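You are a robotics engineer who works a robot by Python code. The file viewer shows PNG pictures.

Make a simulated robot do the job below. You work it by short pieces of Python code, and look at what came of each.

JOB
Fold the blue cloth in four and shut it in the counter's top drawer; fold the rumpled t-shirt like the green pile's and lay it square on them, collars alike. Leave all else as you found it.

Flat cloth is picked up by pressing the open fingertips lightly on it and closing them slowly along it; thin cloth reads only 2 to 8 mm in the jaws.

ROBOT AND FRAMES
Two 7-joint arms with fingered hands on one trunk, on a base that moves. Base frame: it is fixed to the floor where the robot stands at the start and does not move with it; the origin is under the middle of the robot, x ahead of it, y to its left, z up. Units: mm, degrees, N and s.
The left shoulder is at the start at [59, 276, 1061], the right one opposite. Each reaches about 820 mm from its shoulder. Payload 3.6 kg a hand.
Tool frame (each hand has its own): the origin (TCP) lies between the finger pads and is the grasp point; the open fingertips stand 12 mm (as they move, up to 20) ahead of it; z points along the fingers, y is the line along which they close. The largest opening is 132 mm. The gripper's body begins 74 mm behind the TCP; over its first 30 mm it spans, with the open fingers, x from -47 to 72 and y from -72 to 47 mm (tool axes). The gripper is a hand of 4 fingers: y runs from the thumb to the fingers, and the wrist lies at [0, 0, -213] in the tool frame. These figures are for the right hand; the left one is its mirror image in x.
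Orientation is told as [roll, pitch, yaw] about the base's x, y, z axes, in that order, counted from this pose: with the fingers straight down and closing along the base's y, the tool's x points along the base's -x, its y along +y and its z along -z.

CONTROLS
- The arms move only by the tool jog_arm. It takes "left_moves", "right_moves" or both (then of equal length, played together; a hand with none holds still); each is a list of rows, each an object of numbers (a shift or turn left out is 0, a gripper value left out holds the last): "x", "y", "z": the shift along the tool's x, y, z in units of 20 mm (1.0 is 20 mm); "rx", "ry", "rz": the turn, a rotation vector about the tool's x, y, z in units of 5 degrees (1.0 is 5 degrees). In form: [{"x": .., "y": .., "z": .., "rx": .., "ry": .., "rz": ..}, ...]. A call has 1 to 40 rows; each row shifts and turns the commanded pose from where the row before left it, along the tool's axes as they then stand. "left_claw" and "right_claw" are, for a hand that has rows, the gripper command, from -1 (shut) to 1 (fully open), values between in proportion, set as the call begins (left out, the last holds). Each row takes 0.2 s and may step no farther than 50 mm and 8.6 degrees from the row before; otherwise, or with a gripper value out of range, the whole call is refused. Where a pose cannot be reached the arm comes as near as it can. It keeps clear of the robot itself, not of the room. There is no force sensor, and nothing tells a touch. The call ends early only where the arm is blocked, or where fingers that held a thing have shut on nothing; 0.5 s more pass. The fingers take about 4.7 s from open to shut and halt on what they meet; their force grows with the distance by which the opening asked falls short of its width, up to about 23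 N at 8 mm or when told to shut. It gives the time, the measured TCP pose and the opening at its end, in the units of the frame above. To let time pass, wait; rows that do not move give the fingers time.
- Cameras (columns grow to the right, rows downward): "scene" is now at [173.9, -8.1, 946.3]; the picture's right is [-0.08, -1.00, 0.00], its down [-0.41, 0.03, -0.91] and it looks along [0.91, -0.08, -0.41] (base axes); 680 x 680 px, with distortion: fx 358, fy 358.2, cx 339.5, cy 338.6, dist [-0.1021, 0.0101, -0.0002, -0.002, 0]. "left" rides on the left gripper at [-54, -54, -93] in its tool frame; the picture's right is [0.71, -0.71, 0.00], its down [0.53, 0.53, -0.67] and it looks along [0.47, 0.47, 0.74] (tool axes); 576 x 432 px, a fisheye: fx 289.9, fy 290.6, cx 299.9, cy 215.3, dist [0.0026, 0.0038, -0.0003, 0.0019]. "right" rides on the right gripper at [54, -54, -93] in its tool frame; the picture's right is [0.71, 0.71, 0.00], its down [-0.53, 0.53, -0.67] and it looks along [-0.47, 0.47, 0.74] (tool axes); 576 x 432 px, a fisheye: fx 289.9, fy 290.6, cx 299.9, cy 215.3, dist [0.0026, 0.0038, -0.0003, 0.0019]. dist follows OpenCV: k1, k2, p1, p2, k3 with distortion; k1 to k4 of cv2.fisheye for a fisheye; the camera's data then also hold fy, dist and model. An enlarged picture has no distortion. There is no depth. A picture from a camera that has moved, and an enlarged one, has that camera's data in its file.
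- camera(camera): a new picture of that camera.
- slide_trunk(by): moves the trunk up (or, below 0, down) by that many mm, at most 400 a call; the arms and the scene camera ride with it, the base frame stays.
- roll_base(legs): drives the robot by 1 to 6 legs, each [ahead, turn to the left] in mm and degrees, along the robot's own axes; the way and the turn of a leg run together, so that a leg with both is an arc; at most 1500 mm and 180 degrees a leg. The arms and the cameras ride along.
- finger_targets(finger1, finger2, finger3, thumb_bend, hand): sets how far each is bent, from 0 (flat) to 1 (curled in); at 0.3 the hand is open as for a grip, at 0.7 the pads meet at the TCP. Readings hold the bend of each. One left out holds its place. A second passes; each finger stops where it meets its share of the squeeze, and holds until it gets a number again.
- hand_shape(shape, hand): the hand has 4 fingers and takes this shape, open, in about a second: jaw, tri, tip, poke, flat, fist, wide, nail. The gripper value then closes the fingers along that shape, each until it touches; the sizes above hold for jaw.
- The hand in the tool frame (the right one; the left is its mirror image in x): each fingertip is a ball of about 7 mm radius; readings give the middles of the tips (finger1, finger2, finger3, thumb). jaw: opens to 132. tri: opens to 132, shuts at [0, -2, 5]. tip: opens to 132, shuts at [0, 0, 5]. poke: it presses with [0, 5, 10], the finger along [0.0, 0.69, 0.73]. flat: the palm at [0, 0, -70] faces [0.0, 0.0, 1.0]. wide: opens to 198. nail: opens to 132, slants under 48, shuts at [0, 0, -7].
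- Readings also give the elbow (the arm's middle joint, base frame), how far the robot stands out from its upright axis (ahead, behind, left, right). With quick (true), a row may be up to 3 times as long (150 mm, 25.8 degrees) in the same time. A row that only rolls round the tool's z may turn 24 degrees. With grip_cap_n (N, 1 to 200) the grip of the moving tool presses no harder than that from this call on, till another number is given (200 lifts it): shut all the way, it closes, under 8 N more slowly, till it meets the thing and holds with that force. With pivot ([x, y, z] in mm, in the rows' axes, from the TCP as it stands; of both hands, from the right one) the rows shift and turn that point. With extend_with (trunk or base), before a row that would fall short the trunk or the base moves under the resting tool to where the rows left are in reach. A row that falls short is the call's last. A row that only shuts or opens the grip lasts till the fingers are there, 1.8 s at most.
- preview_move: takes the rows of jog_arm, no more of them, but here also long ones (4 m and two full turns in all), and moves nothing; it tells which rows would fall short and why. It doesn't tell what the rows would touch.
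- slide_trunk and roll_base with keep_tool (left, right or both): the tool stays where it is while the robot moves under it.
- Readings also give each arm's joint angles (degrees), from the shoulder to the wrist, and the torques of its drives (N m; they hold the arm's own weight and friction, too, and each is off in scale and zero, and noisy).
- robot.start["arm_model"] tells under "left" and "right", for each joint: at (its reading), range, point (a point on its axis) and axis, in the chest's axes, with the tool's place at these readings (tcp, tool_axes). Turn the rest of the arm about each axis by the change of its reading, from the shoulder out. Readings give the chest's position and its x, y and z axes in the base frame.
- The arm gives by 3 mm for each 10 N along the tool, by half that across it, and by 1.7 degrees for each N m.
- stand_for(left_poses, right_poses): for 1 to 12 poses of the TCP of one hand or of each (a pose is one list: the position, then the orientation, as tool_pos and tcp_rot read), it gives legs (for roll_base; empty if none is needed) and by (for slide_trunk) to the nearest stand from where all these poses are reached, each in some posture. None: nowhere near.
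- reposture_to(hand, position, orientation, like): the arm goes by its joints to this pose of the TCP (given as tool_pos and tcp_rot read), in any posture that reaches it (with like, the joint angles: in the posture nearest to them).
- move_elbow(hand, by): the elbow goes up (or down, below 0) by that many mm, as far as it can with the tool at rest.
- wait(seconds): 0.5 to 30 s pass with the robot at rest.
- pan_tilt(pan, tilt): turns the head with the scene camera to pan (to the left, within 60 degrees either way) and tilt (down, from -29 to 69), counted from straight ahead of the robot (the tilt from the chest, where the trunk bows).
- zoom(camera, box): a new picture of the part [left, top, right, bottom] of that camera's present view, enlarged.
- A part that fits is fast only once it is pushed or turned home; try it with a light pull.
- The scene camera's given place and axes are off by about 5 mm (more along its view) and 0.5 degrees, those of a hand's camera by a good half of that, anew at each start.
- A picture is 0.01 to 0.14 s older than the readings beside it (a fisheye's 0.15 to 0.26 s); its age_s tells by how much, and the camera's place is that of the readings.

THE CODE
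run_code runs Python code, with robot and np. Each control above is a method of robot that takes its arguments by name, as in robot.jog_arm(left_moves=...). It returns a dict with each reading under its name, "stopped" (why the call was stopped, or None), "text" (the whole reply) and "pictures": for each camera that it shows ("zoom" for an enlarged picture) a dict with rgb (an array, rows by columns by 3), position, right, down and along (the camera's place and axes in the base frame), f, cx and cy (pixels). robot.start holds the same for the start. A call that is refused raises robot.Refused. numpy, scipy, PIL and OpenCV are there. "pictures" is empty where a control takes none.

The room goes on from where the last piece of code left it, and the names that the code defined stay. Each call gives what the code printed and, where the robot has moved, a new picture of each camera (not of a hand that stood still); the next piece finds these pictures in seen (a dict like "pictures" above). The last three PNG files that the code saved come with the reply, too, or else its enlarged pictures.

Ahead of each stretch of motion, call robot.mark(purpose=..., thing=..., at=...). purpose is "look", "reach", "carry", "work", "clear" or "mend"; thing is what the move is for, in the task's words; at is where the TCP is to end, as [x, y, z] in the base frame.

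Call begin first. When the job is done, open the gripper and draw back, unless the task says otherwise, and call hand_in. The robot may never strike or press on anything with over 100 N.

Request:
begin()

```text
The code runs in /workdir/runs/start0.
clock: 0.0
left_tool_pos: [464.8, 185.7, 905.9]
left_tcp_rot: [0.2, -0.3, 0.1]
left_grip_width: 131.9
left_shape: jaw
left_bend: [0.3, 0.3, 0.3, 0.3]
left_fingertips: [[-72.2, -0.3, 5.7], [-0.6, 72.3, 5.1], [73.4, 0.3, 4.9], [0.0, -72.1, 5.4]]
left_joint angles: [93.9, 56.7, -73.8, 103.4, -80.2, 89.9, -23.4]
left_joint torques: [13.15, 3.98, 5.34, -1.77, 0.0, -0.16, -0.12]
left_elbow: [321.9, 438.0, 1116.0]
right_tool_pos: [476.7, -171.6, 1003.8]
right_tcp_rot: [-0.2, 0.5, 0.1]
right_grip_width: 131.9
right_shape: jaw
right_bend: [0.3, 0.3, 0.3, 0.3]
right_fingertips: [[72.1, -0.1, 4.9], [0.7, 72.2, 5.1], [-71.8, 0.5, 5.1], [0.5, -73.0, 4.7]]
right_joint angles: [107.2, 54.6, -75.4, 92.3, 110.7, -97.0, -28.2]
right_joint torques: [15.25, 3.11, 5.64, -2.2, 0.28, 0.18, -0.09]
right_elbow: [319.0, -409.2, 1175.2]
trunk travel left (down, up): [-319.0, 356.0]
robot x, y, heading: [1.9, -5.3, -0.2]
stands out: [560.0, 250.0, 500.0, 480.0]
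chest position: [18.3, 0.1, 1042.2]
chest axes: [[0.9966, 0.0, -0.0826], [0.0, 1.0, 0.0], [0.0826, 0.0, 0.9966]]
head pan, tilt: [-4.9, 24.0]
at 0 s; pictures: scene, right, left
```

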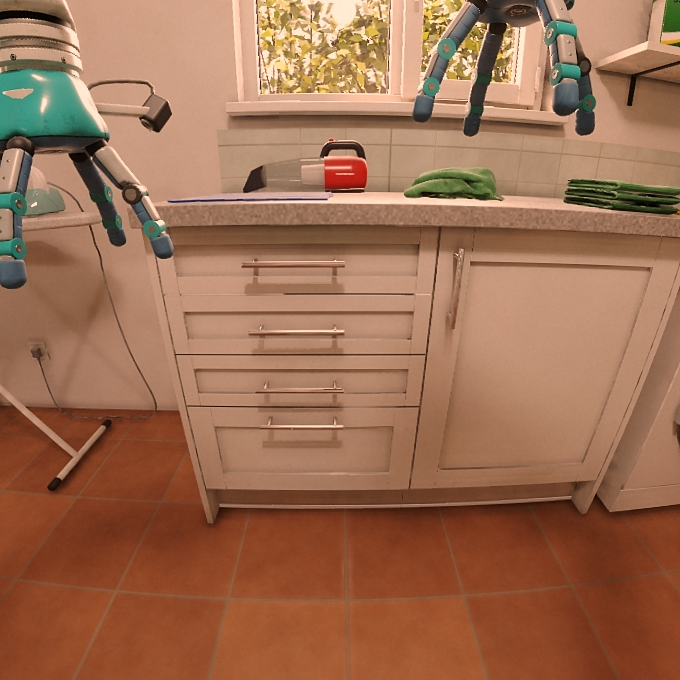

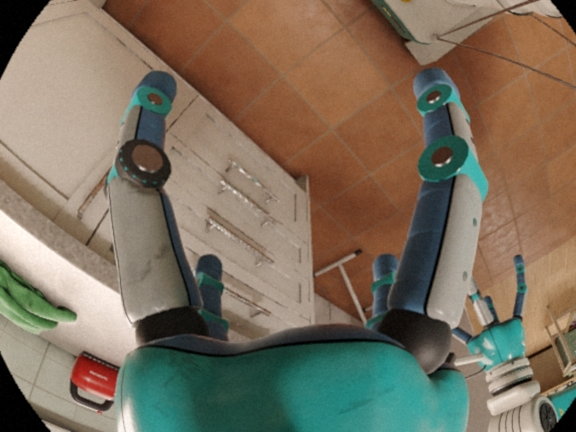

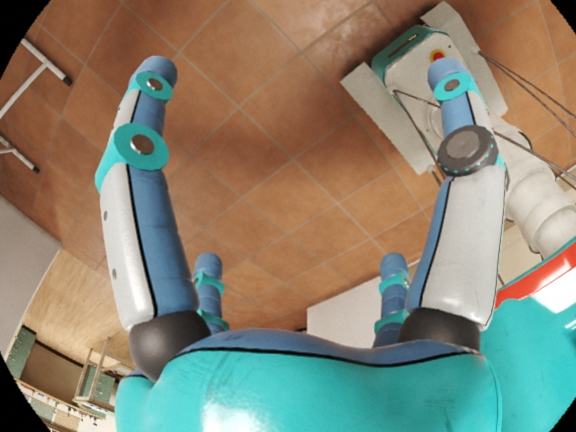

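```python
import json
s=robot.start
for k,v in s.items():
    if k not in('pictures','text'): print(k, v if k!='arm_model' else json.dumps(v, default=str))
for c,p in s['pictures'].items():
    print(c,{k:(v if k!='rgb' else v.shape) for k,v in p.items()})
print([m for m in dir(robot) if not m.startswith('_')])
z1=robot.zoom(camera='scene',box=[140,110,400,370])
z2=robot.zoom(camera='scene',box=[390,80,680,370])
```

```text
stopped None
clock 0.0
left_tool_pos [464.8, 185.7, 905.9]
left_tcp_rot [0.2, -0.3, 0.1]
left_grip_width 131.9
left_shape jaw
left_bend [0.3, 0.3, 0.3, 0.3]
left_fingertips [[-72.2, -0.3, 5.7], [-0.6, 72.3, 5.1], [73.4, 0.3, 4.9], [0.0, -72.1, 5.4]]
left_joint angles [93.9, 56.7, -73.8, 103.4, -80.2, 89.9, -23.4]
left_joint torques [13.15, 3.98, 5.34, -1.77, 0.0, -0.16, -0.12]
left_elbow [321.9, 438.0, 1116.0]
right_tool_pos [476.7, -171.6, 1003.8]
right_tcp_rot [-0.2, 0.5, 0.1]
right_grip_width 131.9
right_shape jaw
right_bend [0.3, 0.3, 0.3, 0.3]
right_fingertips [[72.1, -0.1, 4.9], [0.7, 72.2, 5.1], [-71.8, 0.5, 5.1], [0.5, -73.0, 4.7]]
right_joint angles [107.2, 54.6, -75.4, 92.3, 110.7, -97.0, -28.2]
right_joint torques [15.25, 3.11, 5.64, -2.2, 0.28, 0.18, -0.09]
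right_elbow [319.0, -409.2, 1175.2]
trunk travel left (down, up) [-319.0, 356.0]
robot x, y, heading [1.9, -5.3, -0.2]
stands out [560.0, 250.0, 500.0, 480.0]
chest position [18.3, 0.1, 1042.2]
chest axes [[0.9966, 0.0, -0.0826], [0.0, 1.0, 0.0], [0.0826, 0.0, 0.9966]]
head pan, tilt [-4.9, 24.0]
arm_model {"left": {"at": [93.86, 56.69, -73.76, 103.36, -80.19, 89.91, -23.37], "range": [[-66.0, 170.0], [-23.0, 147.0], [-147.0, 147.0], [2.0, 144.0], [-164.0, 164.0], [-115.0, 115.0], [-172.0, 172.0]], "point": [[18.8, 214.6, 1.4], [38.8, 276.3, 22.0], [110.8, 331.7, 44.3], [296.1, 437.7, 98.9], [358.5, 364.5, 109.0], [436.2, 184.9, 114.9], [441.1, 185.1, 60.1]], "axis": [[0.0003, -0.9553, -0.2955], [-0.0682, -0.2949, 0.9531], [-0.7696, -0.5924, -0.2384], [0.2431, 0.0734, -0.9672], [-0.3966, 0.9175, -0.03], [0.9137, 0.3977, 0.0836], [-0.0893, -0.0043, 0.996]], "slides": [false, false, false, false, false, false, false], "tcp": [455.2, 185.8, -97.2], "tool_axes": [[-0.996, -0.0011, -0.0893], [-0.0015, 1.0, 0.0042], [0.0893, 0.0043, -0.996]]}, "right": {"at": [107.18, 54.62, -75.37, 92.3, 110.67, -96.97, -28.18], "range": [[-66.0, 170.0], [-23.0, 147.0], [-147.0, 147.0], [2.0, 144.0], [-164.0, 164.0], [-115.0, 115.0], [-172.0, 172.0]], "point": [[18.8, -214.6, 1.4], [38.0, -274.9, 26.3], [108.9, -322.8, 64.2], [288.7, -409.5, 157.5], [353.4, -342.6, 183.6], [442.8, -170.9, 213.7], [446.9, -171.1, 158.9]], "axis": [[-0.0003, -0.9553, 0.2955], [0.2964, -0.2823, -0.9124], [0.7582, -0.5113, 0.4045], [-0.4334, 0.0682, 0.8986], [0.4563, 0.8765, 0.1535], [0.8801, -0.47, 0.0674], [0.0749, -0.0028, -0.9972]], "slides": [false, false, false, false, false, false, false], "tcp": [458.7, -171.5, 1.4], "tool_axes": [[-0.9972, -0.0026, -0.0749], [-0.0024, 1.0, -0.0029], [0.0749, -0.0028, -0.9972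]]}}
scene {'position': array([173.9,  -8.1, 946.3]), 'right': array([-8.480e-02, -9.964e-01,  1.000e-04]), 'down': array([-0.4061,  0.0345, -0.9132]), 'along': array([ 0.9099, -0.0774, -0.4076]), 'f': 358.0, 'cx': 339.5, 'cy': 338.6, 'fy': 358.2, 'dist': array([-0.1021,  0.0101, -0.0002, -0.002 ,  0.    ]), 'model': 'radial', 'age_s': 0.038, 'rgb': (680, 680, 3)}
right {'position': array([ 423.4, -225.5, 1098.2]), 'right': array([-0.71  ,  0.7042,  0.0052]), 'down': array([0.53  , 0.5295, 0.6624]), 'along': array([ 0.4637,  0.473 , -0.7492]), 'f': 289.9, 'cx': 299.9, 'cy': 215.3, 'fy': 290.6, 'dist': array([ 0.0026,  0.0038, -0.0003,  0.0019]), 'model': 'fisheye', 'age_s': 0.201, 'rgb': (432, 576, 3)}
left {'position': array([517.9, 130.8, 997.9]), 'right': array([-0.7052, -0.709 , -0.0074]), 'down': array([-0.5309,  0.5212,  0.6683]), 'along': array([-0.4699,  0.4752, -0.7439]), 'f': 289.9, 'cx': 299.9, 'cy': 215.3, 'fy': 290.6, 'dist': array([ 0.0026,  0.0038, -0.0003,  0.0019]), 'model': 'fisheye', 'age_s': 0.191, 'rgb': (432, 576, 3)}
['Refused', 'start']
at 0 s; pictures: 002_zoom.png, 003_zoom.png
```

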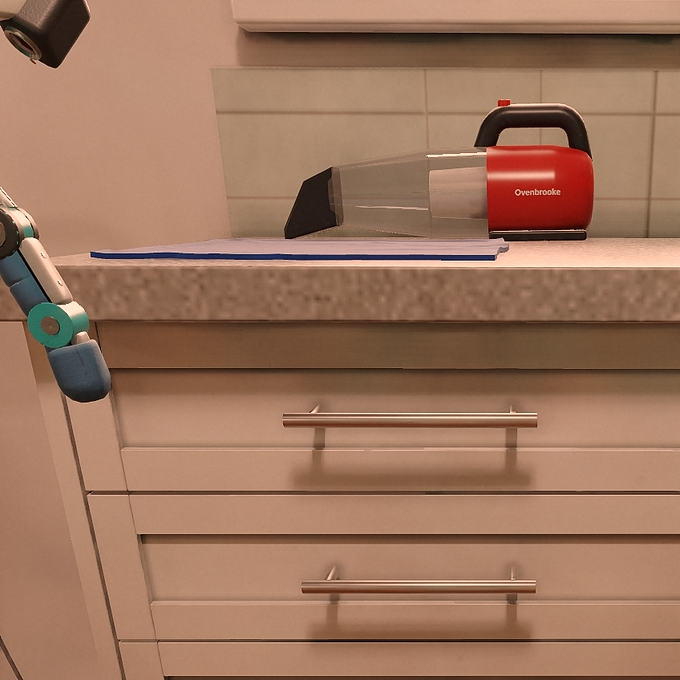

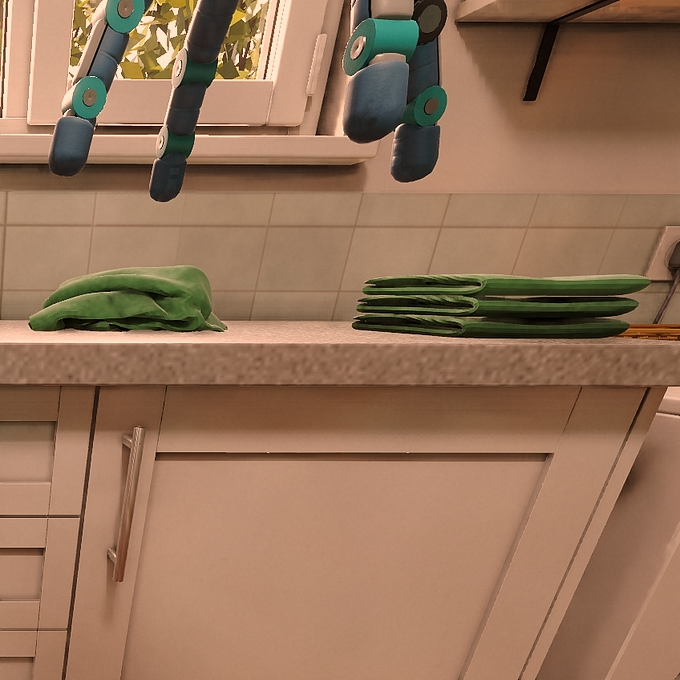

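```python
import cv2, numpy as np
from PIL import Image, ImageDraw
from scipy.spatial.transform import Rotation as Rot
np.set_printoptions(precision=1, suppress=True, linewidth=200)
def camR(p):
    R=np.array([p['right'],p['down'],p['along']],float).T
    U,S,Vt=np.linalg.svd(R); return U@Vt
def camK(p): return np.array([[p['f'],0,p['cx']],[0,p.get('fy',p['f']),p['cy']],[0,0,1.]])
def rays(p,uv):
    uv=np.array(uv,float).reshape(-1,1,2); K=camK(p)
    m=p.get('model')
    if m=='fisheye':
        x=(uv[:,0,0]-K[0,2])/K[0,0]; y=(uv[:,0,1]-K[1,2])/K[1,1]
        td=np.hypot(x,y); k=p['dist']; t=td.copy()
        for i in range(20): t=td/(1+k[0]*t**2+k[1]*t**4+k[2]*t**6+k[3]*t**8)
        s=np.sin(t)/np.maximum(td,1e-9)
        d=np.c_[x*s,y*s,np.cos(t)]
    else:
        if p.get('dist') is not None and np.any(p.get('dist')):
            n=cv2.undistortPointsIter(uv,K,np.array(p['dist'],float),None,None,(cv2.TERM_CRITERIA_COUNT|cv2.TERM_CRITERIA_EPS,100,1e-9))[:,0]
        else: n=(uv[:,0]-K[:2,2])/np.array([K[0,0],K[1,1]])
        d=np.c_[n,np.ones(len(n))]
    d=d@camR(p).T
    return d/np.linalg.norm(d,axis=1,keepdims=True)
def proj(p,P):
    P=np.array(P,float).reshape(-1,3); c=(P-np.array(p['position']))@camR(p); K=camK(p)
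    if p.get('model')=='fisheye':
        r=np.hypot(c[:,0],c[:,1]); t=np.arctan2(r,c[:,2]); k=p['dist']
        td=t*(1+k[0]*t**2+k[1]*t**4+k[2]*t**6+k[3]*t**8); s=td/np.maximum(r,1e-9)
        x=c[:,0]*s; y=c[:,1]*s
    else:
        z=np.maximum(c[:,2],1e-6)
        x=c[:,0]/z; y=c[:,1]/z
        if p.get('dist') is not None and np.any(p.get('dist')):
            k1,k2,p1,p2,k3=p['dist']; r2=x*x+y*y; f=1+k1*r2+k2*r2**2+k3*r2**3
            x,y=x*f+2*p1*x*y+p2*(r2+2*x*x), y*f+p1*(r2+2*y*y)+2*p2*x*y
    return np.c_[x*K[0,0]+K[0,2],y*K[1,1]+K[1,2]]
def onplane(p,uv,z,axis=2):
    d=rays(p,uv); o=np.array(p['position'],float); t=(z-o[axis])/d[:,axis]
    return o+d*t[:,None]
def tri(*obs):
    A=np.zeros((3,3)); b=np.zeros(3); L=[]
    for p,uv in obs:
        d=rays(p,uv)[0]; o=np.array(p['position'],float); M=np.eye(3)-np.outer(d,d); A+=M; b+=M@o; L.append((M,o))
    X=np.linalg.solve(A,b)
    return X,[round(float(np.linalg.norm(M@(X-o))),1) for M,o in L]
def save(img,name): Image.fromarray(np.ascontiguousarray(img)).save(name)
S0=robot.start['pictures']['scene']; Z0a=z1['pictures']['zoom']; Z0b=z2['pictures']['zoom']
print({k:v for k,v in Z0a.items() if k!='rgb'})
robot.mark(purpose='look',thing='blue cloth, t-shirt and green pile on the counter',at=[465,186,1256])
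r=robot.slide_trunk(by=350)
print(r['text'])
```

```text
{'position': array([173.9,  -8.1, 946.3]), 'right': array([-0.1, -1. ,  0. ]), 'down': array([-0.4,  0. , -0.9]), 'along': array([ 0.9, -0.1, -0.4]), 'f': 871.0, 'cx': 523.9, 'cy': 601.2, 'age_s': 0.038}
clock: 4.7
left_tool_pos: [465.2, 186.0, 1255.1]
left_tcp_rot: [0.3, -0.3, 0.1]
left_grip_width: 131.9
left_shape: jaw
left_bend: [0.3, 0.3, 0.3, 0.3]
left_fingertips: [[-72.2, -0.3, 5.7], [-0.6, 72.3, 5.1], [73.4, 0.3, 4.9], [0.0, -72.1, 5.4]]
left_joint angles: [83.1, 51.4, -65.3, 98.4, -85.3, 96.1, -25.7]
left_joint torques: [14.38, 4.21, 5.45, -0.97, 0.02, -0.09, -0.11]
left_elbow: [312.0, 430.0, 1436.9]
right_tool_pos: [477.4, -171.1, 1352.7]
right_tcp_rot: [-0.1, 0.6, 0.3]
right_grip_width: 131.9
right_shape: jaw
right_bend: [0.3, 0.3, 0.3, 0.3]
right_fingertips: [[72.1, -0.1, 4.9], [0.7, 72.2, 5.1], [-71.8, 0.5, 5.1], [0.5, -73.0, 4.7]]
right_joint angles: [87.3, 44.1, -50.8, 86.8, 95.0, -113.2, -27.8]
right_joint torques: [16.51, 3.39, 5.61, -0.94, 0.31, 0.16, -0.16]
right_elbow: [329.1, -391.0, 1454.1]
trunk travel left (down, up): [-669.0, 6.0]
robot x, y, heading: [1.9, -5.3, -0.2]
stands out: [560.0, 250.0, 490.0, 470.0]
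chest position: [1.4, 0.0, 1392.9]
chest axes: [[1.0, 0.0, -0.0007], [0.0, 1.0, 0.0], [0.0007, 0.0, 1.0]]
head pan, tilt: [-4.9, 24.0]
at 5 s; pictures: scene, right, left
```

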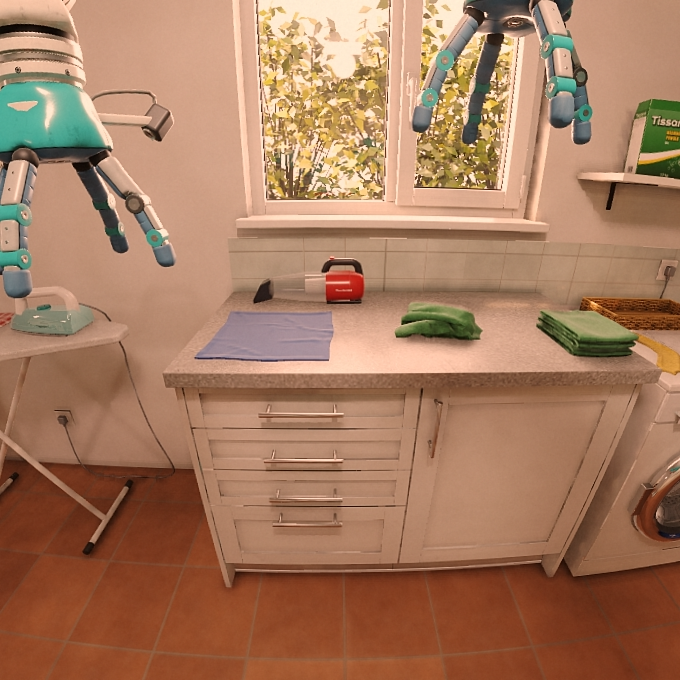

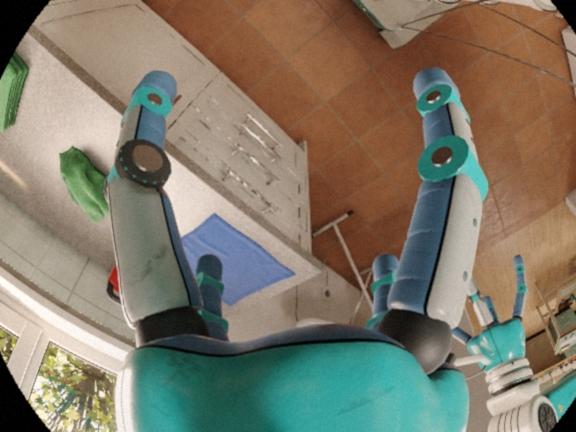

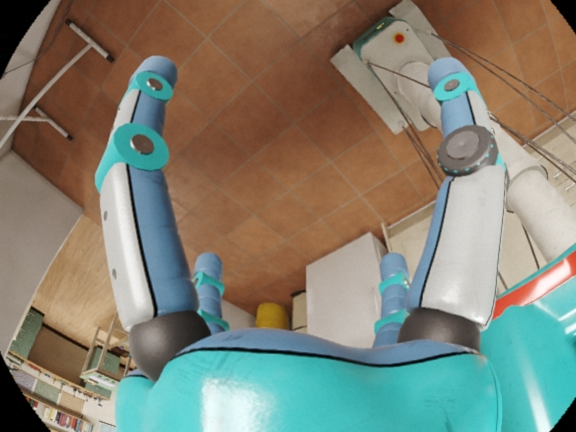

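```python
S1=seen['scene']; print({k:v for k,v in S1.items() if k!='rgb'})
Z1a=robot.zoom(camera='scene',box=[150,240,390,480])['pictures']['zoom']
Z1b=robot.zoom(camera='scene',box=[380,260,500,380])['pictures']['zoom']
Z1c=robot.zoom(camera='scene',box=[525,270,665,410])['pictures']['zoom']
```

```text
{'position': array([ 171.8,   -8.2, 1302.6]), 'right': array([-0.1, -1. ,  0. ]), 'down': array([-0.4,  0. , -0.9]), 'along': array([ 0.9, -0.1, -0.4]), 'f': 358.0, 'cx': 339.5, 'cy': 338.6, 'fy': 358.2, 'dist': array([-0.1,  0. , -0. , -0. ,  0. ]), 'model': 'radial', 'age_s': 0.024}
at 5 s; pictures: 006_zoom.png, 007_zoom.png, 008_zoom.png
```

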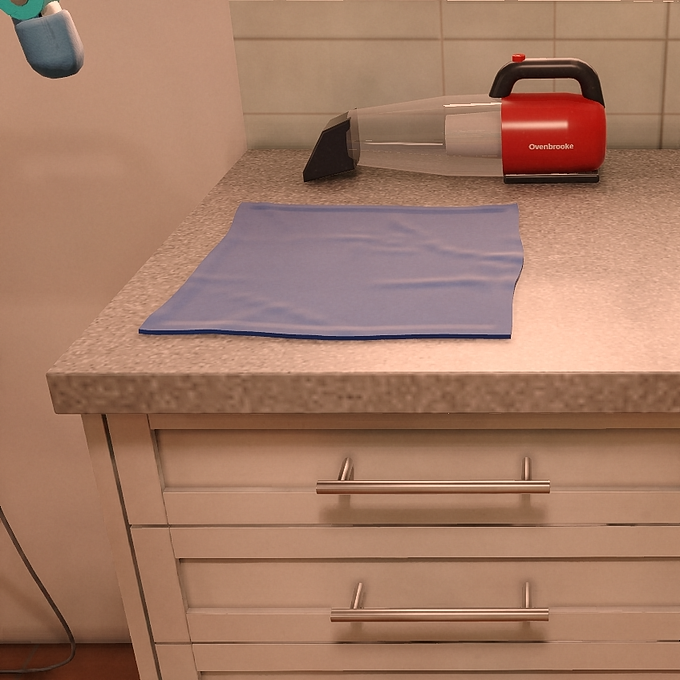

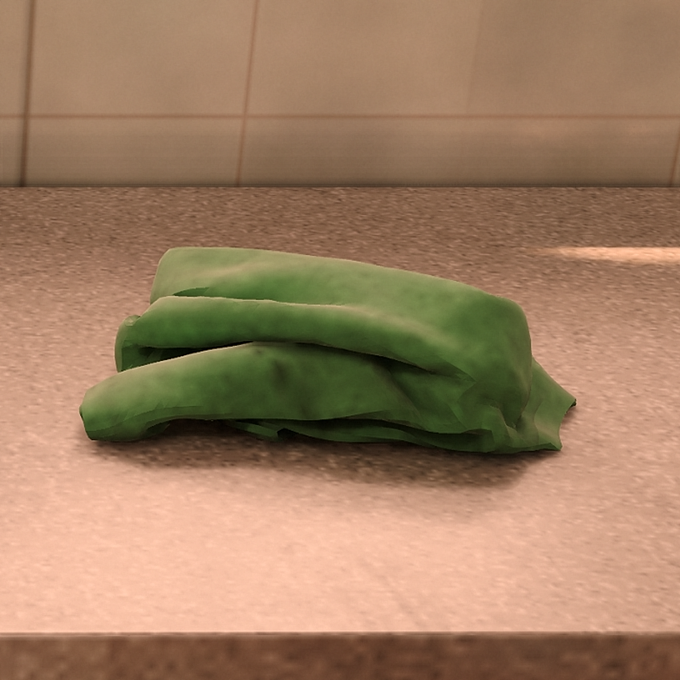

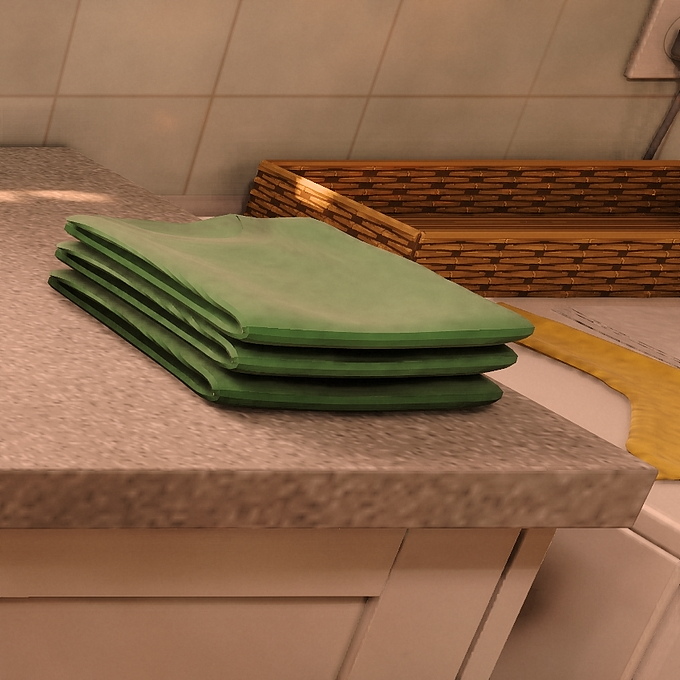

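```python
np.set_printoptions(precision=1, suppress=True, linewidth=200)
for n,a,b in [('hL',(284,420),(317,487)),('hR',(537,420),(550,486)),('h2L',(302,586),(331,615)),('h2R',(536,586),(549,614)),('clNL',(91,253),(139,330)),('clNR',(495,256),(511,335)),('dr TL',(98,322),(103,415)),('dr BL',(87,491),(130,525)),('tileTL',(212,69),(230,2)),('vac',(503,102),(518,56))]:
    print(n,tri((Z0a,a),(Z1a,b)))
print('pile top NL',tri((Z0b,(484,280)),(Z1c,(245,328))))
print('pile top NR',tri((Z0b,(649,280)),(Z1c,(533,326))))
print('pile bot NL',tri((Z0b,(464,333)),(Z1c,(213,398))))
print('pile top FL',tri((Z0b,(364,282)),(Z1c,(67,222))))
print('pile bot FL',tri((Z0b,(352,324)),(Z1c,(49,281))))
for z in (890,900,910):
    print(z,'counter',onplane(Z1a,[(47,374),(679,372),(247,150),(679,149)],z).tolist(), onplane(Z1c,[(657,470),(70,147)],z).tolist())
    print('  Z0',onplane(Z0a,[(100,266),(679,266)],z))
```

```text
hL (array([878.1, 123.4, 795.7]), [0.2, 0.2])
hR (array([863. , -76.9, 795.3]), [0.3, 0.3])
h2L (array([878.8, 124. , 652.1]), [0.1, 0.1])
h2R (array([864. , -76.9, 651.2]), [0.4, 0.4])
clNL (array([951.4, 273.8, 916.6]), [0.0, 0.0])
clNR (array([918.5, -48. , 914.6]), [0.4, 0.4])
dr TL (array([890.7, 274.7, 871.2]), [17.4, 17.4])
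dr BL (array([930.7, 307.1, 726.1]), [0.0, 0.0])
tileTL (array([1500.3,  280.6, 1114.1]), [0.4, 0.4])
vac (array([1359.5,  -83.9, 1066.2]), [0.1, 0.1])
pile top NL (array([ 880.9, -662.1,  965.5]), [1.0, 1.0])
pile top NR (array([ 869.1, -833.5,  965.6]), [0.9, 0.9])
pile bot NL (array([ 889.2, -664.7,  914.8]), [2.1, 2.1])
pile top FL (array([1061.1, -667.1,  967.8]), [0.5, 0.5])
pile bot FL (array([1072.5, -673.3,  918.1]), [0.7, 0.7])
890 counter [[927.536597255978, 347.4959619490451, 890.0], [885.4028716322541, -189.03649398655506, 890.0], [1587.8084160539859, 302.37494926486715, 890.0], [1539.1307424468907, -332.16177031682395, 890.0]] [[825.5724418932239, -898.4818987581123, 890.0], [1483.382010037771, -961.9606268551229, 890.0]]
  Z0 [[1283.8  387.   890. ]
 [1228.2 -277.1  890. ]]
900 counter [[909.2201504005254, 338.87511943937363, 900.0], [868.1076008704447, -184.6536414905164, 900.0], [1553.489259096788, 294.84768437720675, 900.0], [1505.9913642974266, -324.31005508859266, 900.0]] [[809.7272542564515, -876.9045381483664, 900.0], [1451.5937887571656, -938.8447609594582, 900.0]]
  Z0 [[1086.6  316.8  900. ]
 [1040.9 -229.3  900. ]]
910 counter [[890.9037035450726, 330.2542769297022, 910.0], [850.8123301086353, -180.27078899447775, 910.0], [1519.17010213959, 287.3204194895464, 910.0], [1472.8519861479624, -316.4583398603613, 910.0]] [[793.8820666196793, -855.3271775386207, 910.0], [1419.8055674765606, -915.7288950637935, 910.0]]
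  Z0 [[ 889.5  246.6  910. ]
 [ 853.6 -181.5  910. ]]
at 5 s; pictures: none, as the robot has not moved
```

```python
ZC=910.
A=onplane(Z1a,[(47,374)],ZC)[0]; B=onplane(Z1c,[(657,470)],ZC)[0]
TH=np.degrees(np.arctan2(-(A-B)[0],(A-B)[1])); print(A,B,TH,np.linalg.norm(A-B))
O=A.copy(); O[2]=0
def RZ(a): return Rot.from_euler('z',a,degrees=True).as_matrix()
def c2b(P):  # counter frame (u into the counter, v to the left, z) -> base
    return np.array(P,float)@RZ(TH).T+O
def b2c(P): return (np.array(P,float)-O)@RZ(TH)
def topview(p,u0,u1,v0,v1,z=None,s=1.0,grid=50,name=None,gain=1.0):
    z=ZC if z is None else z
    W=int((v1-v0)*s); H=int((u1-u0)*s)
    vv,uu=np.meshgrid(v1-(np.arange(W)+.5)/s,u1-(np.arange(H)+.5)/s)
    P=c2b(np.c_[uu.ravel(),vv.ravel(),np.full(uu.size,z)])
    q=proj(p,P).astype(np.float32).reshape(H,W,2)
    im=cv2.remap(p['rgb'],q[...,0],q[...,1],cv2.INTER_CUBIC)
    if gain!=1: im=np.clip(im.astype(float)*gain,0,255).astype(np.uint8)
    if grid:
        ov=im.copy()
        for u in range(int(np.ceil(u0/grid))*grid,int(u1)+1,grid):
            y=int((u1-u)*s); cv2.line(ov,(0,y),(W,y),(255,255,255),1)
        for v in range(int(np.ceil(v0/grid))*grid,int(v1)+1,grid):
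            x=int((v1-v)*s); cv2.line(ov,(x,0),(x,H),(255,255,255),1)
        im=cv2.addWeighted(im,0.8,ov,0.2,0)
        for u in range(int(np.ceil(u0/grid))*grid,int(u1)+1,grid):
            cv2.putText(im,str(u),(2,int((u1-u)*s)-2),0,0.4,(255,255,0),1,cv2.LINE_AA)
        for v in range(int(np.ceil(v0/grid))*grid,int(v1)+1,grid):
            cv2.putText(im,str(v),(int((v1-v)*s)+2,H-4),0,0.35,(0,255,255),1,cv2.LINE_AA)
    if name: save(im,name)
    return im
topview(S1,-50,700,-1300,100,s=0.9,grid=100,name='top.png')
print('cloth',b2c(onplane(Z1a,[(139,330),(511,335),(518,204),(241,203),(523,262)],915)))
print('vac',b2c(onplane(Z1a,[(304,181),(505,184),(599,183)],910)))
print('handle',b2c([[878.1,123.4,795.7],[863,-76.9,795.3]]), b2c([930.7,307.1,726.1]))
print('pile',b2c([[880.9,-662.1,965.5],[869.1,-833.5,965.6],[1061.1,-667.1,967.8]]))
print('robot',b2c([1.9,-5.3,0]))
```

```text
[890.9 330.3 910. ] [ 793.9 -855.3  910. ] -4.678354831051054 1189.5446957600657
cloth [[  68.1  -49.9  915. ]
 [  57.6 -374.3  915. ]
 [ 391.3 -374.9  915. ]
 [ 395.8  -48.3  915. ]
 [ 217.8 -382.8  915. ]]
vac [[ 492.5 -101.1  910. ]
 [ 479.8 -357.   910. ]
 [ 483.4 -475.8  910. ]]
handle [[   4.1 -207.2  795.7]
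 [   5.4 -408.1  795.3]] [ 41.6 -19.8 726.1]
pile [[   71.   -989.9   965.5]
 [   73.2 -1161.7   965.6]
 [  251.   -980.1   967.8]]
robot [-858.7 -406.9    0. ]
at 5 s; pictures: top.png
```

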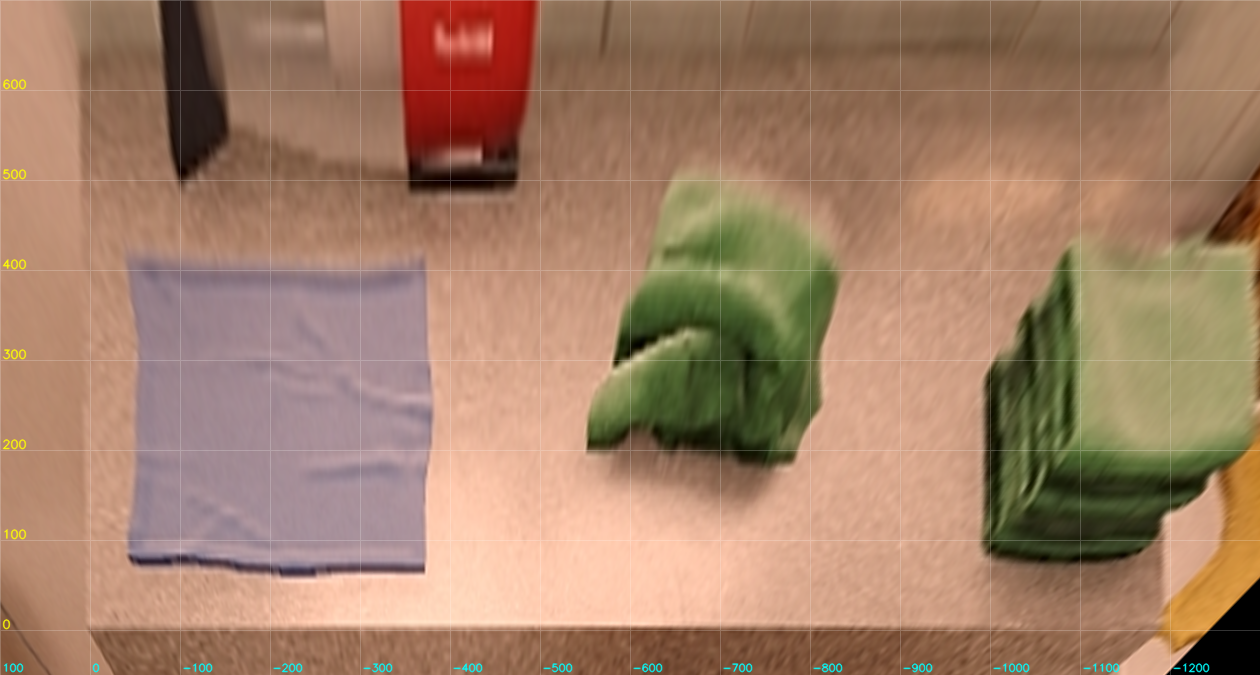

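```python
L1=seen['left']; R1=seen['right']; L0=robot.start['pictures']['left']
za=robot.zoom(camera='left',box=[320,0,576,256])['pictures']['zoom']
zb=robot.zoom(camera='scene',box=[530,290,644,370])['pictures']['zoom']
zc=robot.zoom(camera='right',box=[0,30,200,230])['pictures']['zoom']
for k,uv in {'a':(331,55),'b':(397,134),'c':(408,2)}.items(): print(k,onplane(L1,[uv],0),onplane(L1,[uv],100))
print(tri((L0,(341,80)),(L1,(331,55))), tri((L0,(424,176)),(L1,(397,134))), tri((L0,(437,56)),(L1,(399,38))))
```

```text
a [[253.1 210.8   0. ]] [[272.8 204.9 100. ]]
b [[-285.5  224.5    0. ]] [[-225.8  217.5  100. ]]
c [[ 221.4 -225.9    0. ]] [[ 243.4 -199.4  100. ]]
(array([305. , 198.2, 258. ]), [2.9, 2.9]) (array([-183.5,  208. ,  171.4]), [4.6, 4.6]) (array([186.2, -46.3, 239.8]), [1.1, 1.1])
at 5 s; pictures: 009_zoom.png, 010_zoom.png, 011_zoom.png
```

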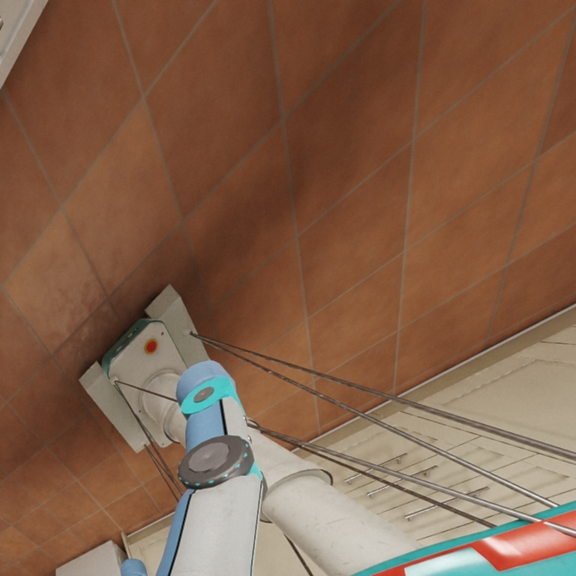

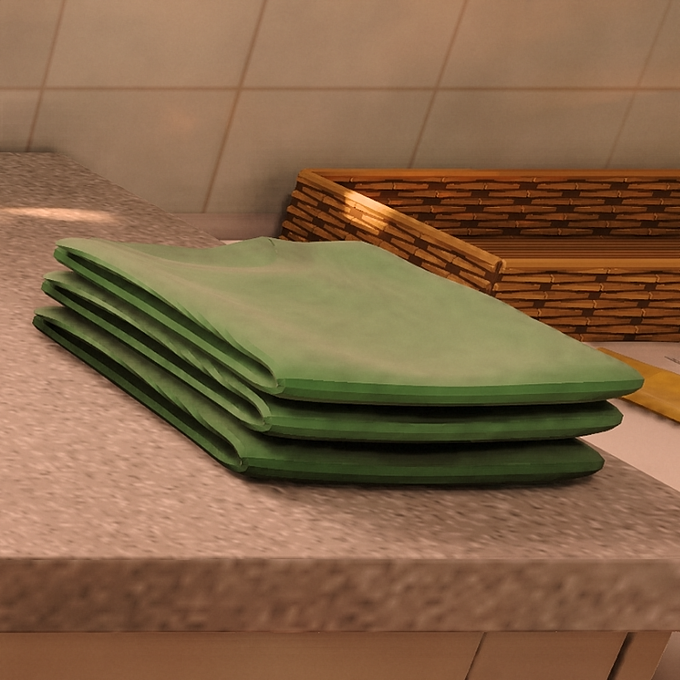

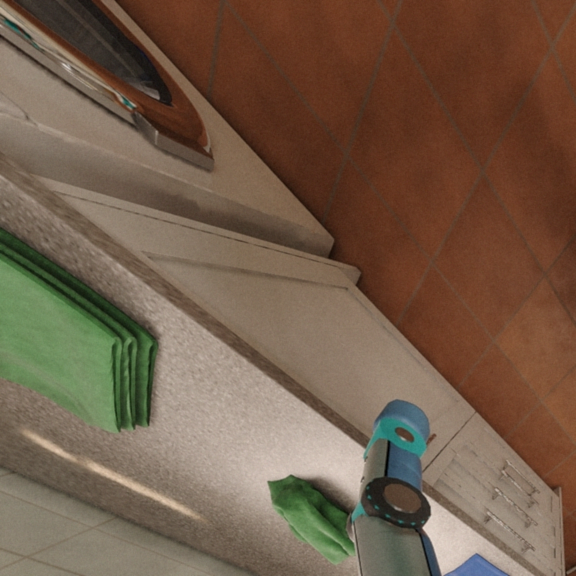

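```python
for n,a,b in [('h3L',(256,391),(269,499)),('h4L',(260,427),(272,524)),('h4R',(343,427),(342,524)),('dr4 BL',(206,489),(225,563)),('dr4 BR',(409,488),(398,564)),('door h top',(461,250),(441,402)),('door h bot',(452,328),(432,457)),('dr1 BR',(432,294),(416,429)),('dr2 BR',(426,354),(411,471)),('foot',(211,523),(228,586))]:
    X,e=tri((S0,a),(S1,b)); print(n,b2c(X),e)
R0=np.diag([-1.,1,-1])
def rpy2R(rpy): return Rot.from_euler('xyz',rpy,degrees=True).as_matrix()@R0
def R2rpy(R): return Rot.from_matrix(R@R0.T).as_euler('xyz',degrees=True)
AM=robot.start['arm_model']
def fk(h,q):
    m=AM[h]; R=np.eye(3); t=np.zeros(3); pts=[]
    for i in range(7):
        p=np.array(m['point'][i]); pts.append(R@p+t)
        Ri=Rot.from_rotvec(np.array(m['axis'][i])*np.radians(q[i]-m['at'][i])).as_matrix()
        t=t+R@(p-Ri@p); R=R@Ri
    return R@np.array(m['tcp'])+t, R@np.array(m['tool_axes']).T, np.array(pts)
def chest(r): return np.array(r['chest position']),np.array(r['chest axes']).T
for h in('left','right'):
    p,R,pts=fk(h,r[h+'_joint angles']); cp,cR=chest(r); print(h,cR@p+cp,R2rpy(cR@R),r[h+'_tool_pos']); print(pts[[1,3,5]], np.linalg.norm(pts[1]-pts[3]),np.linalg.norm(pts[5]-pts[3]))
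for x in (560,580,600,620,640,660,680):
    try:
        o=robot.stand_for(left_poses=[[x,145,915,0,0,90]],right_poses=[[x,-145,915,0,0,90]]); print(x,o['text'].replace('\n',' | '))
    except Exception as e: print(x,e)
```

```text
h3L [  17.3 -203.5  499. ] [0.9, 0.9]
h4L [  14.4 -203.3  397.4] [1.1, 1.1]
h4R [  15.1 -406.4  397.6] [0.2, 0.2]
dr4 BL [ 51.2 -12.9 141.8] [0.4, 0.4]
dr4 BR [  33.2 -592.1  168.6] [0.3, 0.3]
door h top [  14.2 -638.3  823.8] [0.8, 0.8]
door h bot [   4.3 -635.2  662. ] [0.7, 0.7]
dr1 BR [  37.5 -593.7  726.2] [0.6, 0.6]
dr2 BR [  33.5 -593.4  586.3] [0.7, 0.7]
foot [ 70.    8.8 -31. ] [0.8, 0.8]
left [ 463.8  185.9 1256.5] [ 0.3 -0.3  0. ] [465.2, 186.0, 1255.1]
[[ 38.7 277.4  18.4]
 [311.  430.2  44.3]
 [461.4 185.   76.9]] 313.3158687903086 289.4680974420443
right [ 476.  -171.  1354.1] [-0.1  0.6  0.2] [477.4, -171.1, 1352.7]
[[  38.9 -276.9   19.7]
 [ 327.8 -391.2   60.5]
 [ 476.6 -170.5  174.4]] 313.34151473605874 289.54243999392764
560 legs: [[75.0, 0.0]] | by: -200.0
580 legs: [[150.0, 0.0]] | by: -100.0
600 legs: [[150.0, 0.0]] | by: -100.0
620 legs: [[225.0, 0.0]] | by: 0.0
640 legs: [[150.0, 0.0]] | by: -200.0
660 legs: [[225.0, 0.0]] | by: -100.0
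680 legs: [[225.0, 0.0]] | by: -100.0
at 5 s; pictures: scene
```

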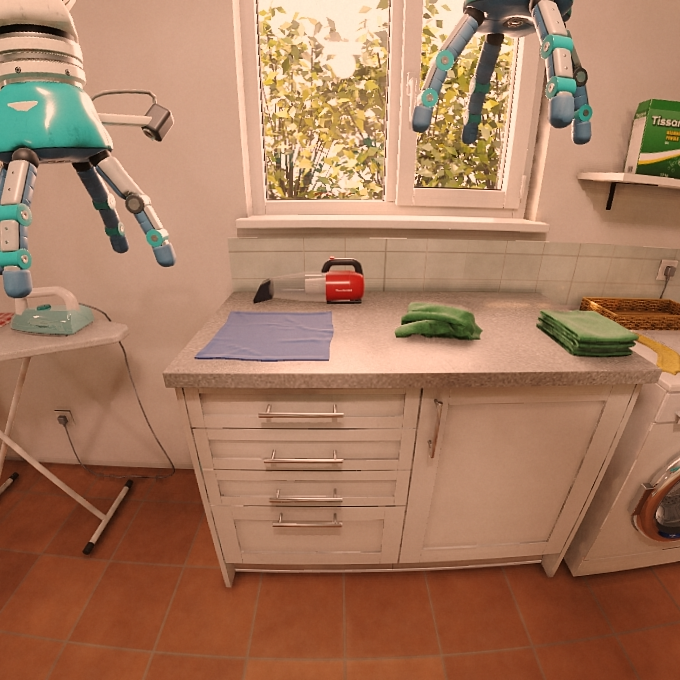

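```python
from scipy.optimize import least_squares
from scipy.spatial.transform import Slerp
from scipy.interpolate import PchipInterpolator, CubicSpline
ST={'r':r}
def upd(o):
    if 'left_tool_pos' in o: ST['r']=o
    return o
def pose(h,o=None):
    o=o or ST['r']; return np.array(o[h+'_tool_pos'],float),rpy2R(o[h+'_tcp_rot'])
def CR(yaw=0,fwd=0,side=0):
    # tool orientation in the counter frame: yaw about vertical, then fingers leaned into the counter (fwd) and to the left (side)
    return RZ(TH)@Rot.from_rotvec(np.radians([side,-fwd,0])).as_matrix()@RZ(yaw)@R0
def rows_from(p0,R0_,poses):
    rows=[]; p,R=p0,R0_
    for q,Q in poses:
        d=R.T@(q-p)/20; w=Rot.from_matrix(R.T@Q).as_rotvec(degrees=True)/5
        rows.append(dict(x=float(d[0]),y=float(d[1]),z=float(d[2]),rx=float(w[0]),ry=float(w[1]),rz=float(w[2]))); p,R=q,Q
    return rows
def ik(h,P,R,q0,cp,cR):
    lo,hi=np.array(AM[h]['range']).T
    Pc=cR.T@(P-cp); Rc=cR.T@R
    def f(q):
        p,Q,_=fk(h,q); return np.r_[p-Pc,5*Rot.from_matrix(Q@Rc.T).as_rotvec(degrees=True),0.01*(q-q0)]
    s=least_squares(f,np.clip(q0,lo+1.01,hi-1.01),bounds=(lo+1,hi-1)); return s.x,np.linalg.norm(s.fun[:6])
for x in (500,520,540,560,580):
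    p,R=pose('left'); o=robot.preview_move(left_moves=rows_from(p,R,[(np.array([x,145,915.]),rpy2R([0,0,0]))])); print(x,o['text'].replace('\n',' | '))
print(o.keys())
```

```text
500 every row is in reach | left fingertips at the last pose, as now bent (base frame): [[572.0, 144.0, 912.0], [499.0, 217.0, 912.0], [426.0, 145.0, 912.0], [499.0, 71.0, 912.0]]
520 every row is in reach | left fingertips at the last pose, as now bent (base frame): [[592.0, 144.0, 912.0], [519.0, 217.0, 912.0], [446.0, 144.0, 912.0], [519.0, 71.0, 912.0]]
540 every row is in reach | left fingertips at the last pose, as now bent (base frame): [[612.0, 144.0, 912.0], [539.0, 217.0, 912.0], [466.0, 144.0, 912.0], [539.0, 71.0, 912.0]]
560 every row is in reach | left fingertips at the last pose, as now bent (base frame): [[632.0, 144.0, 912.0], [559.0, 217.0, 912.0], [486.0, 144.0, 912.0], [559.0, 71.0, 912.0]]
580 left hand would fall short: row 1 (row 1: the arm is stretched; short by 26.0 mm and 0.0 degrees; the last pose is in reach with the trunk moved by -50.0 mm; with extend_with the robot looks for a place from which the rows are in reach) | left fingertips at the last pose, as now bent (base frame): [[652.0, 144.0, 912.0], [579.0, 217.0, 912.0], [506.0, 144.0, 912.0], [579.0, 71.0, 912.0]]
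dict_keys(['stopped', 'text', 'left hand would fall short', 'left fingertips at the last pose, as now bent (base frame)', 'pictures'])
at 5 s; pictures: scene
```

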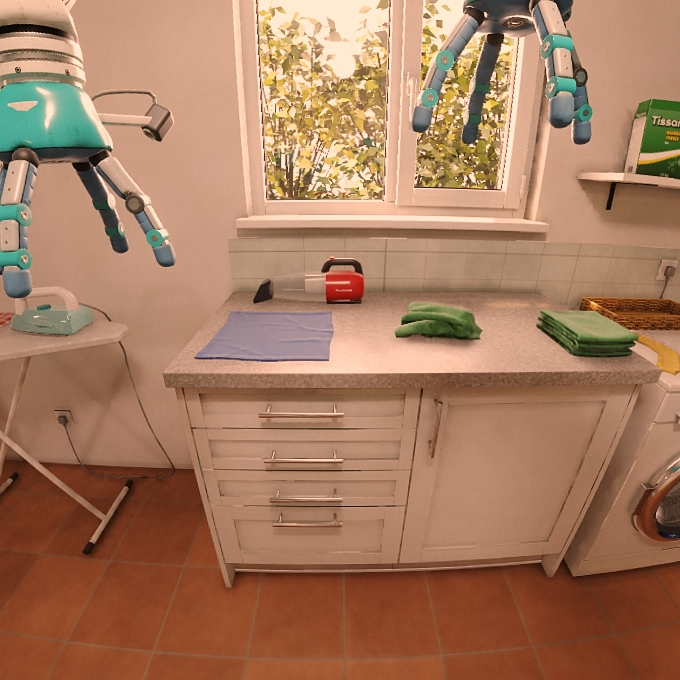

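```python
def rob_c(o=None):
    x,y,h=(o or ST['r'])['robot x, y, heading']; c=b2c([x,y,0]); return np.array([c[0],c[1],h-TH])
def sim_legs(s,legs,n=20):
    s=np.array(s,float); tr=[s.copy()]
    for L,a in legs:
        for i in range(n):
            hm=np.radians(s[2]+a/n/2); s=s+np.array([L/n*np.cos(hm),L/n*np.sin(hm),a/n]); tr.append(s.copy())
    return np.array(tr)
def corners_u(tr,F=260,W=222):
    h=np.radians(tr[:,2]); return np.max([tr[:,0]+sx*F*np.cos(h)+sy*W*np.sin(h) for sx in(1,-1) for sy in (1,-1)],axis=0)
s0=rob_c(); goal=np.array([-300,-215,0])
f=lambda x: (sim_legs(s0,[[x[0],x[1]],[x[0],goal[2]-s0[2]-x[1]]])[-1]-goal)[:2]
x=least_squares(f,[300,30]).x; legs=[[float(x[0]),float(x[1])],[float(x[0]),float(goal[2]-s0[2]-x[1])]]
print(s0,legs,corners_u(sim_legs(s0,legs)).max())
robot.mark(purpose='reach',thing='blue cloth',at=c2b([165,-30,1255]).tolist())
r=upd(robot.roll_base(legs=legs)); print(r['stopped'],rob_c())
r=upd(robot.pan_tilt(pan=0,tilt=52)); print(r['text'])
```

```text
[-858.7 -406.9    4.5] [[299.66322874991585, 31.200900238544186], [299.66322874991585, -35.67925506959524]] -39.999999999999964
None [-300.3 -192.9   -0.7]
clock: 10.4
left_tool_pos: [1056.0, 303.2, 1255.7]
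left_tcp_rot: [0.2, -0.5, -5.2]
left_grip_width: 131.9
left_shape: jaw
left_bend: [0.3, 0.3, 0.3, 0.3]
left_fingertips: [[-72.2, -0.3, 5.7], [-0.6, 72.3, 5.1], [73.4, 0.3, 4.9], [0.0, -72.1, 5.4]]
left_joint angles: [83.1, 51.6, -65.3, 98.5, -85.4, 96.0, -25.6]
left_joint torques: [13.44, 4.59, 5.54, -1.07, -0.03, -0.1, -0.08]
left_elbow: [925.9, 561.1, 1438.0]
right_tool_pos: [1034.9, -53.9, 1353.8]
right_tcp_rot: [-0.2, 0.7, -5.0]
right_grip_width: 131.9
right_shape: jaw
right_bend: [0.3, 0.3, 0.3, 0.3]
right_fingertips: [[72.1, -0.1, 4.9], [0.7, 72.2, 5.1], [-71.8, 0.5, 5.1], [0.5, -73.0, 4.7]]
right_joint angles: [87.5, 44.0, -50.8, 86.5, 95.0, -113.4, -28.0]
right_joint torques: [16.29, 3.88, 6.04, -0.32, 0.31, 0.22, -0.08]
right_elbow: [867.1, -258.8, 1454.0]
trunk travel left (down, up): [-670.0, 6.0]
robot x, y, heading: [575.9, 162.6, -5.4]
stands out: [560.0, 260.0, 490.0, 470.0]
chest position: [576.8, 160.9, 1393.0]
chest axes: [[0.9956, -0.0932, -0.0005], [0.0932, 0.9956, 0.0], [0.0005, 0.0, 1.0]]
head pan, tilt: [0.1, 51.9]
at 10 s; pictures: scene, right, left
```

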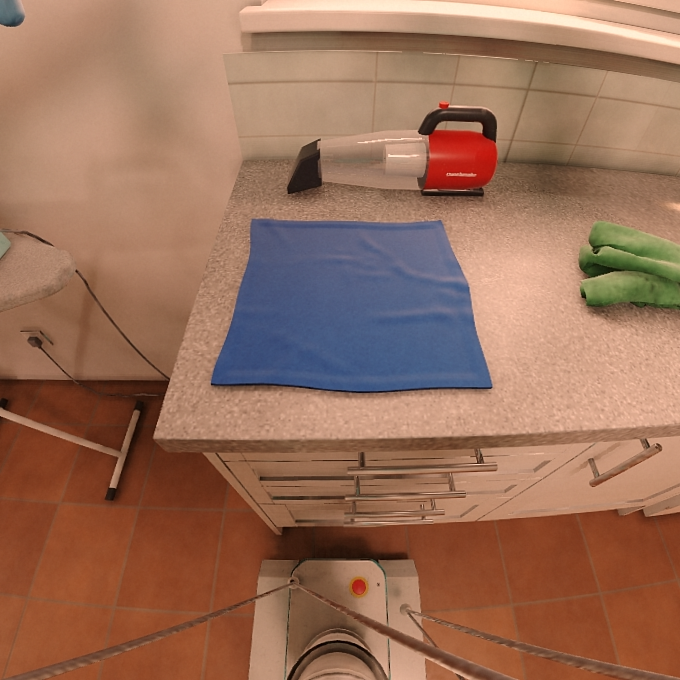

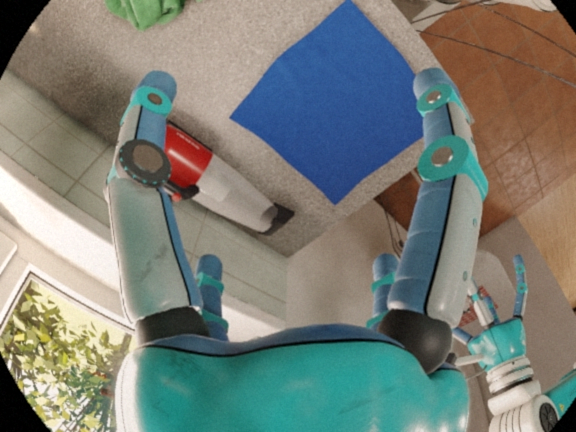

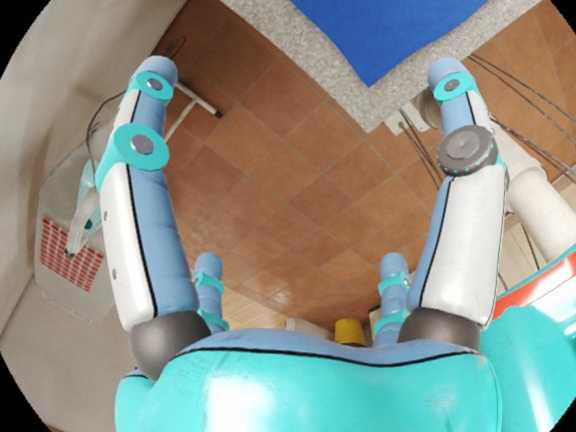

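```python
S2=seen['scene']; R2=seen['right']; L2=seen['left']
Z2=robot.zoom(camera='scene',box=[140,150,520,530])['pictures']['zoom']
Z2b=robot.zoom(camera='scene',box=[230,430,450,650])['pictures']['zoom']
topview(S2,-50,650,-800,50,s=1.2,grid=50,name='top.png')
print('cam',S2['position'],b2c(S2['position']))
for n,obs in {'FL':[(S2,(251,219)),(R2,(336,204))],'FR':[(S2,(441,221)),(R2,(230,117))],'NL':[(S2,(211,384)),(L2,(370,86))],'corner':[(S2,(154,438)),(L2,(368,133))],'NR':[(S2,(492,387)),(R2,(350,0))]}.items():
    X,e=tri(*obs); print(n,b2c(X),e, b2c(onplane(obs[0][0],[obs[0][1]],914)))
print(b2c(onplane(S2,[(154,438),(400,436),(679,425)],910)))
for z in (50,100,200,250,300): print(z,b2c(onplane(S2,[(262,560),(414,559),(340,559)],z))[:,:2].round().tolist())
```

```text
cam [ 728.4  146.8 1259.6] [-147.  -196.1 1259.6]
FL [363.3 -58.8 924.2] [2.8, 2.8] [[382.  -51.7 914. ]]
FR [ 363.4 -371.4  920.4] [1.2, 1.2] [[ 374.2 -373.9  914. ]]
NL [ 59.5 -53.8 914.3] [0.3, 0.3] [[ 59.6 -53.3 914. ]]
corner [ -3.8  -0.8 908.6] [1.8, 1.8] [[ -5.5  -5.7 914. ]]
NR [  50.5 -370.6  915.6] [0.6, 0.6] [[  51.8 -370.9  914. ]]
[[  -3.9   -3.5  910. ]
 [  -1.9 -260.1  910. ]
 [  -4.5 -590.4  910. ]]
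50 [[-37.0, 33.0], [-40.0, -421.0], [-34.0, -200.0]]
100 [[-41.0, 23.0], [-44.0, -412.0], [-39.0, -200.0]]
200 [[-50.0, 4.0], [-53.0, -393.0], [-48.0, -199.0]]
250 [[-55.0, -5.0], [-58.0, -384.0], [-53.0, -199.0]]
300 [[-60.0, -14.0], [-62.0, -374.0], [-57.0, -199.0]]
at 10 s; pictures: top.png
```

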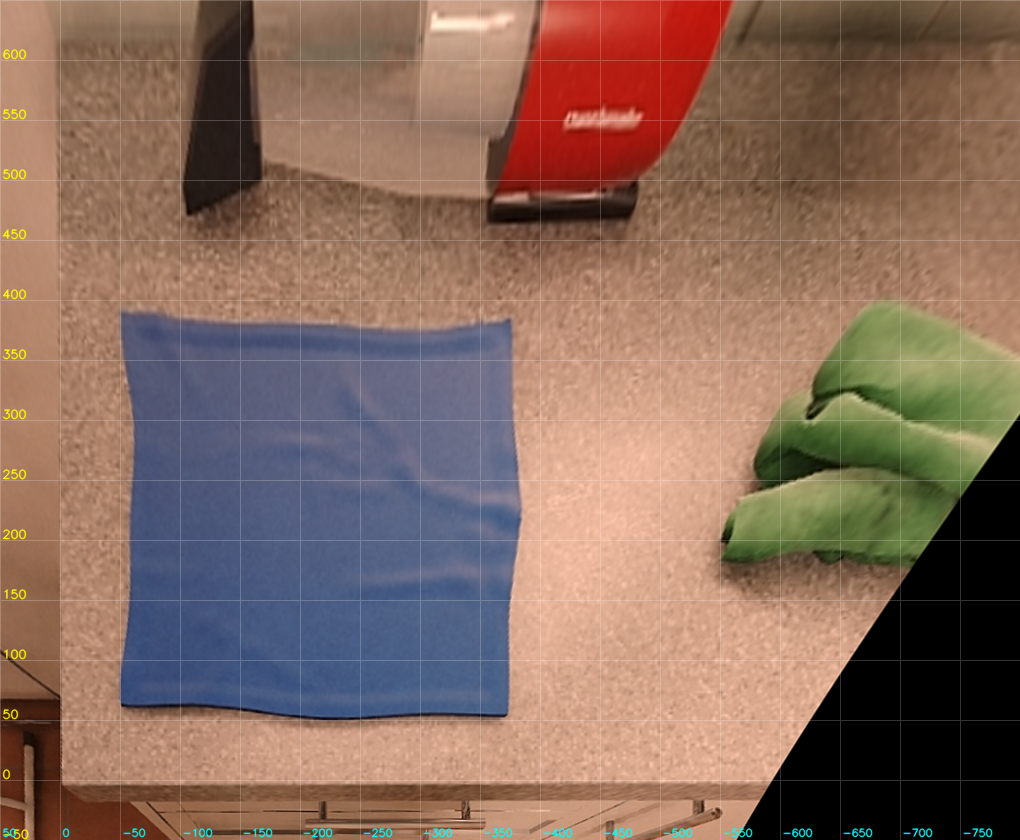

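```python
robot.mark(purpose='reach',thing='far corners of the blue cloth',at=c2b([345,-80,915]).tolist())
r=upd(robot.roll_base(legs=[[48,0.7]])); print(r['stopped'],rob_c())
r=upd(robot.slide_trunk(by=-180)); print(r['stopped'])
r=upd(robot.hand_shape(shape='tip',hand='left'))
r=upd(robot.hand_shape(shape='tip',hand='right')); print(r['text'])
```

```text
None [-253.  -199.5    0.2]
None
clock: 16.4
left_tool_pos: [1102.1, 303.3, 1075.4]
left_tcp_rot: [0.2, -0.5, -4.4]
left_grip_width: 131.8
left_shape: tip
left_bend: [0.06, 0.3, 0.06, 0.3]
left_fingertips: [[-95.2, -1.0, -8.4], [-0.6, 72.3, 5.1], [95.0, 0.4, -8.4], [0.0, -72.1, 5.4]]
left_joint angles: [81.0, 50.7, -61.1, 99.2, -87.5, 98.8, -24.9]
left_joint torques: [13.93, 4.6, 5.83, -0.94, -0.05, -0.14, -0.05]
left_elbow: [973.1, 559.0, 1244.0]
right_tool_pos: [1085.0, -53.8, 1173.6]
right_tcp_rot: [-0.2, 0.7, -4.3]
right_grip_width: 131.9
right_shape: tip
right_bend: [0.11, 0.3, 0.11, 0.28]
right_fingertips: [[91.3, -0.1, -4.1], [0.7, 72.2, 5.1], [-90.1, -0.2, -4.3], [0.5, -73.0, 4.7]]
right_joint angles: [86.7, 43.5, -48.2, 87.5, 93.9, -115.1, -27.1]
right_joint torques: [16.24, 3.91, 5.57, -0.18, 0.26, 0.22, -0.08]
right_elbow: [924.1, -259.9, 1267.0]
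trunk travel left (down, up): [-490.0, 186.0]
robot x, y, heading: [622.5, 152.1, -4.5]
stands out: [580.0, 260.0, 500.0, 470.0]
chest position: [627.4, 155.0, 1213.1]
chest axes: [[0.9967, -0.0801, -0.0127], [0.0801, 0.9968, 0.0], [0.0127, -0.001, 0.9999]]
head pan, tilt: [0.1, 51.9]
at 16 s; pictures: scene, right, left
```

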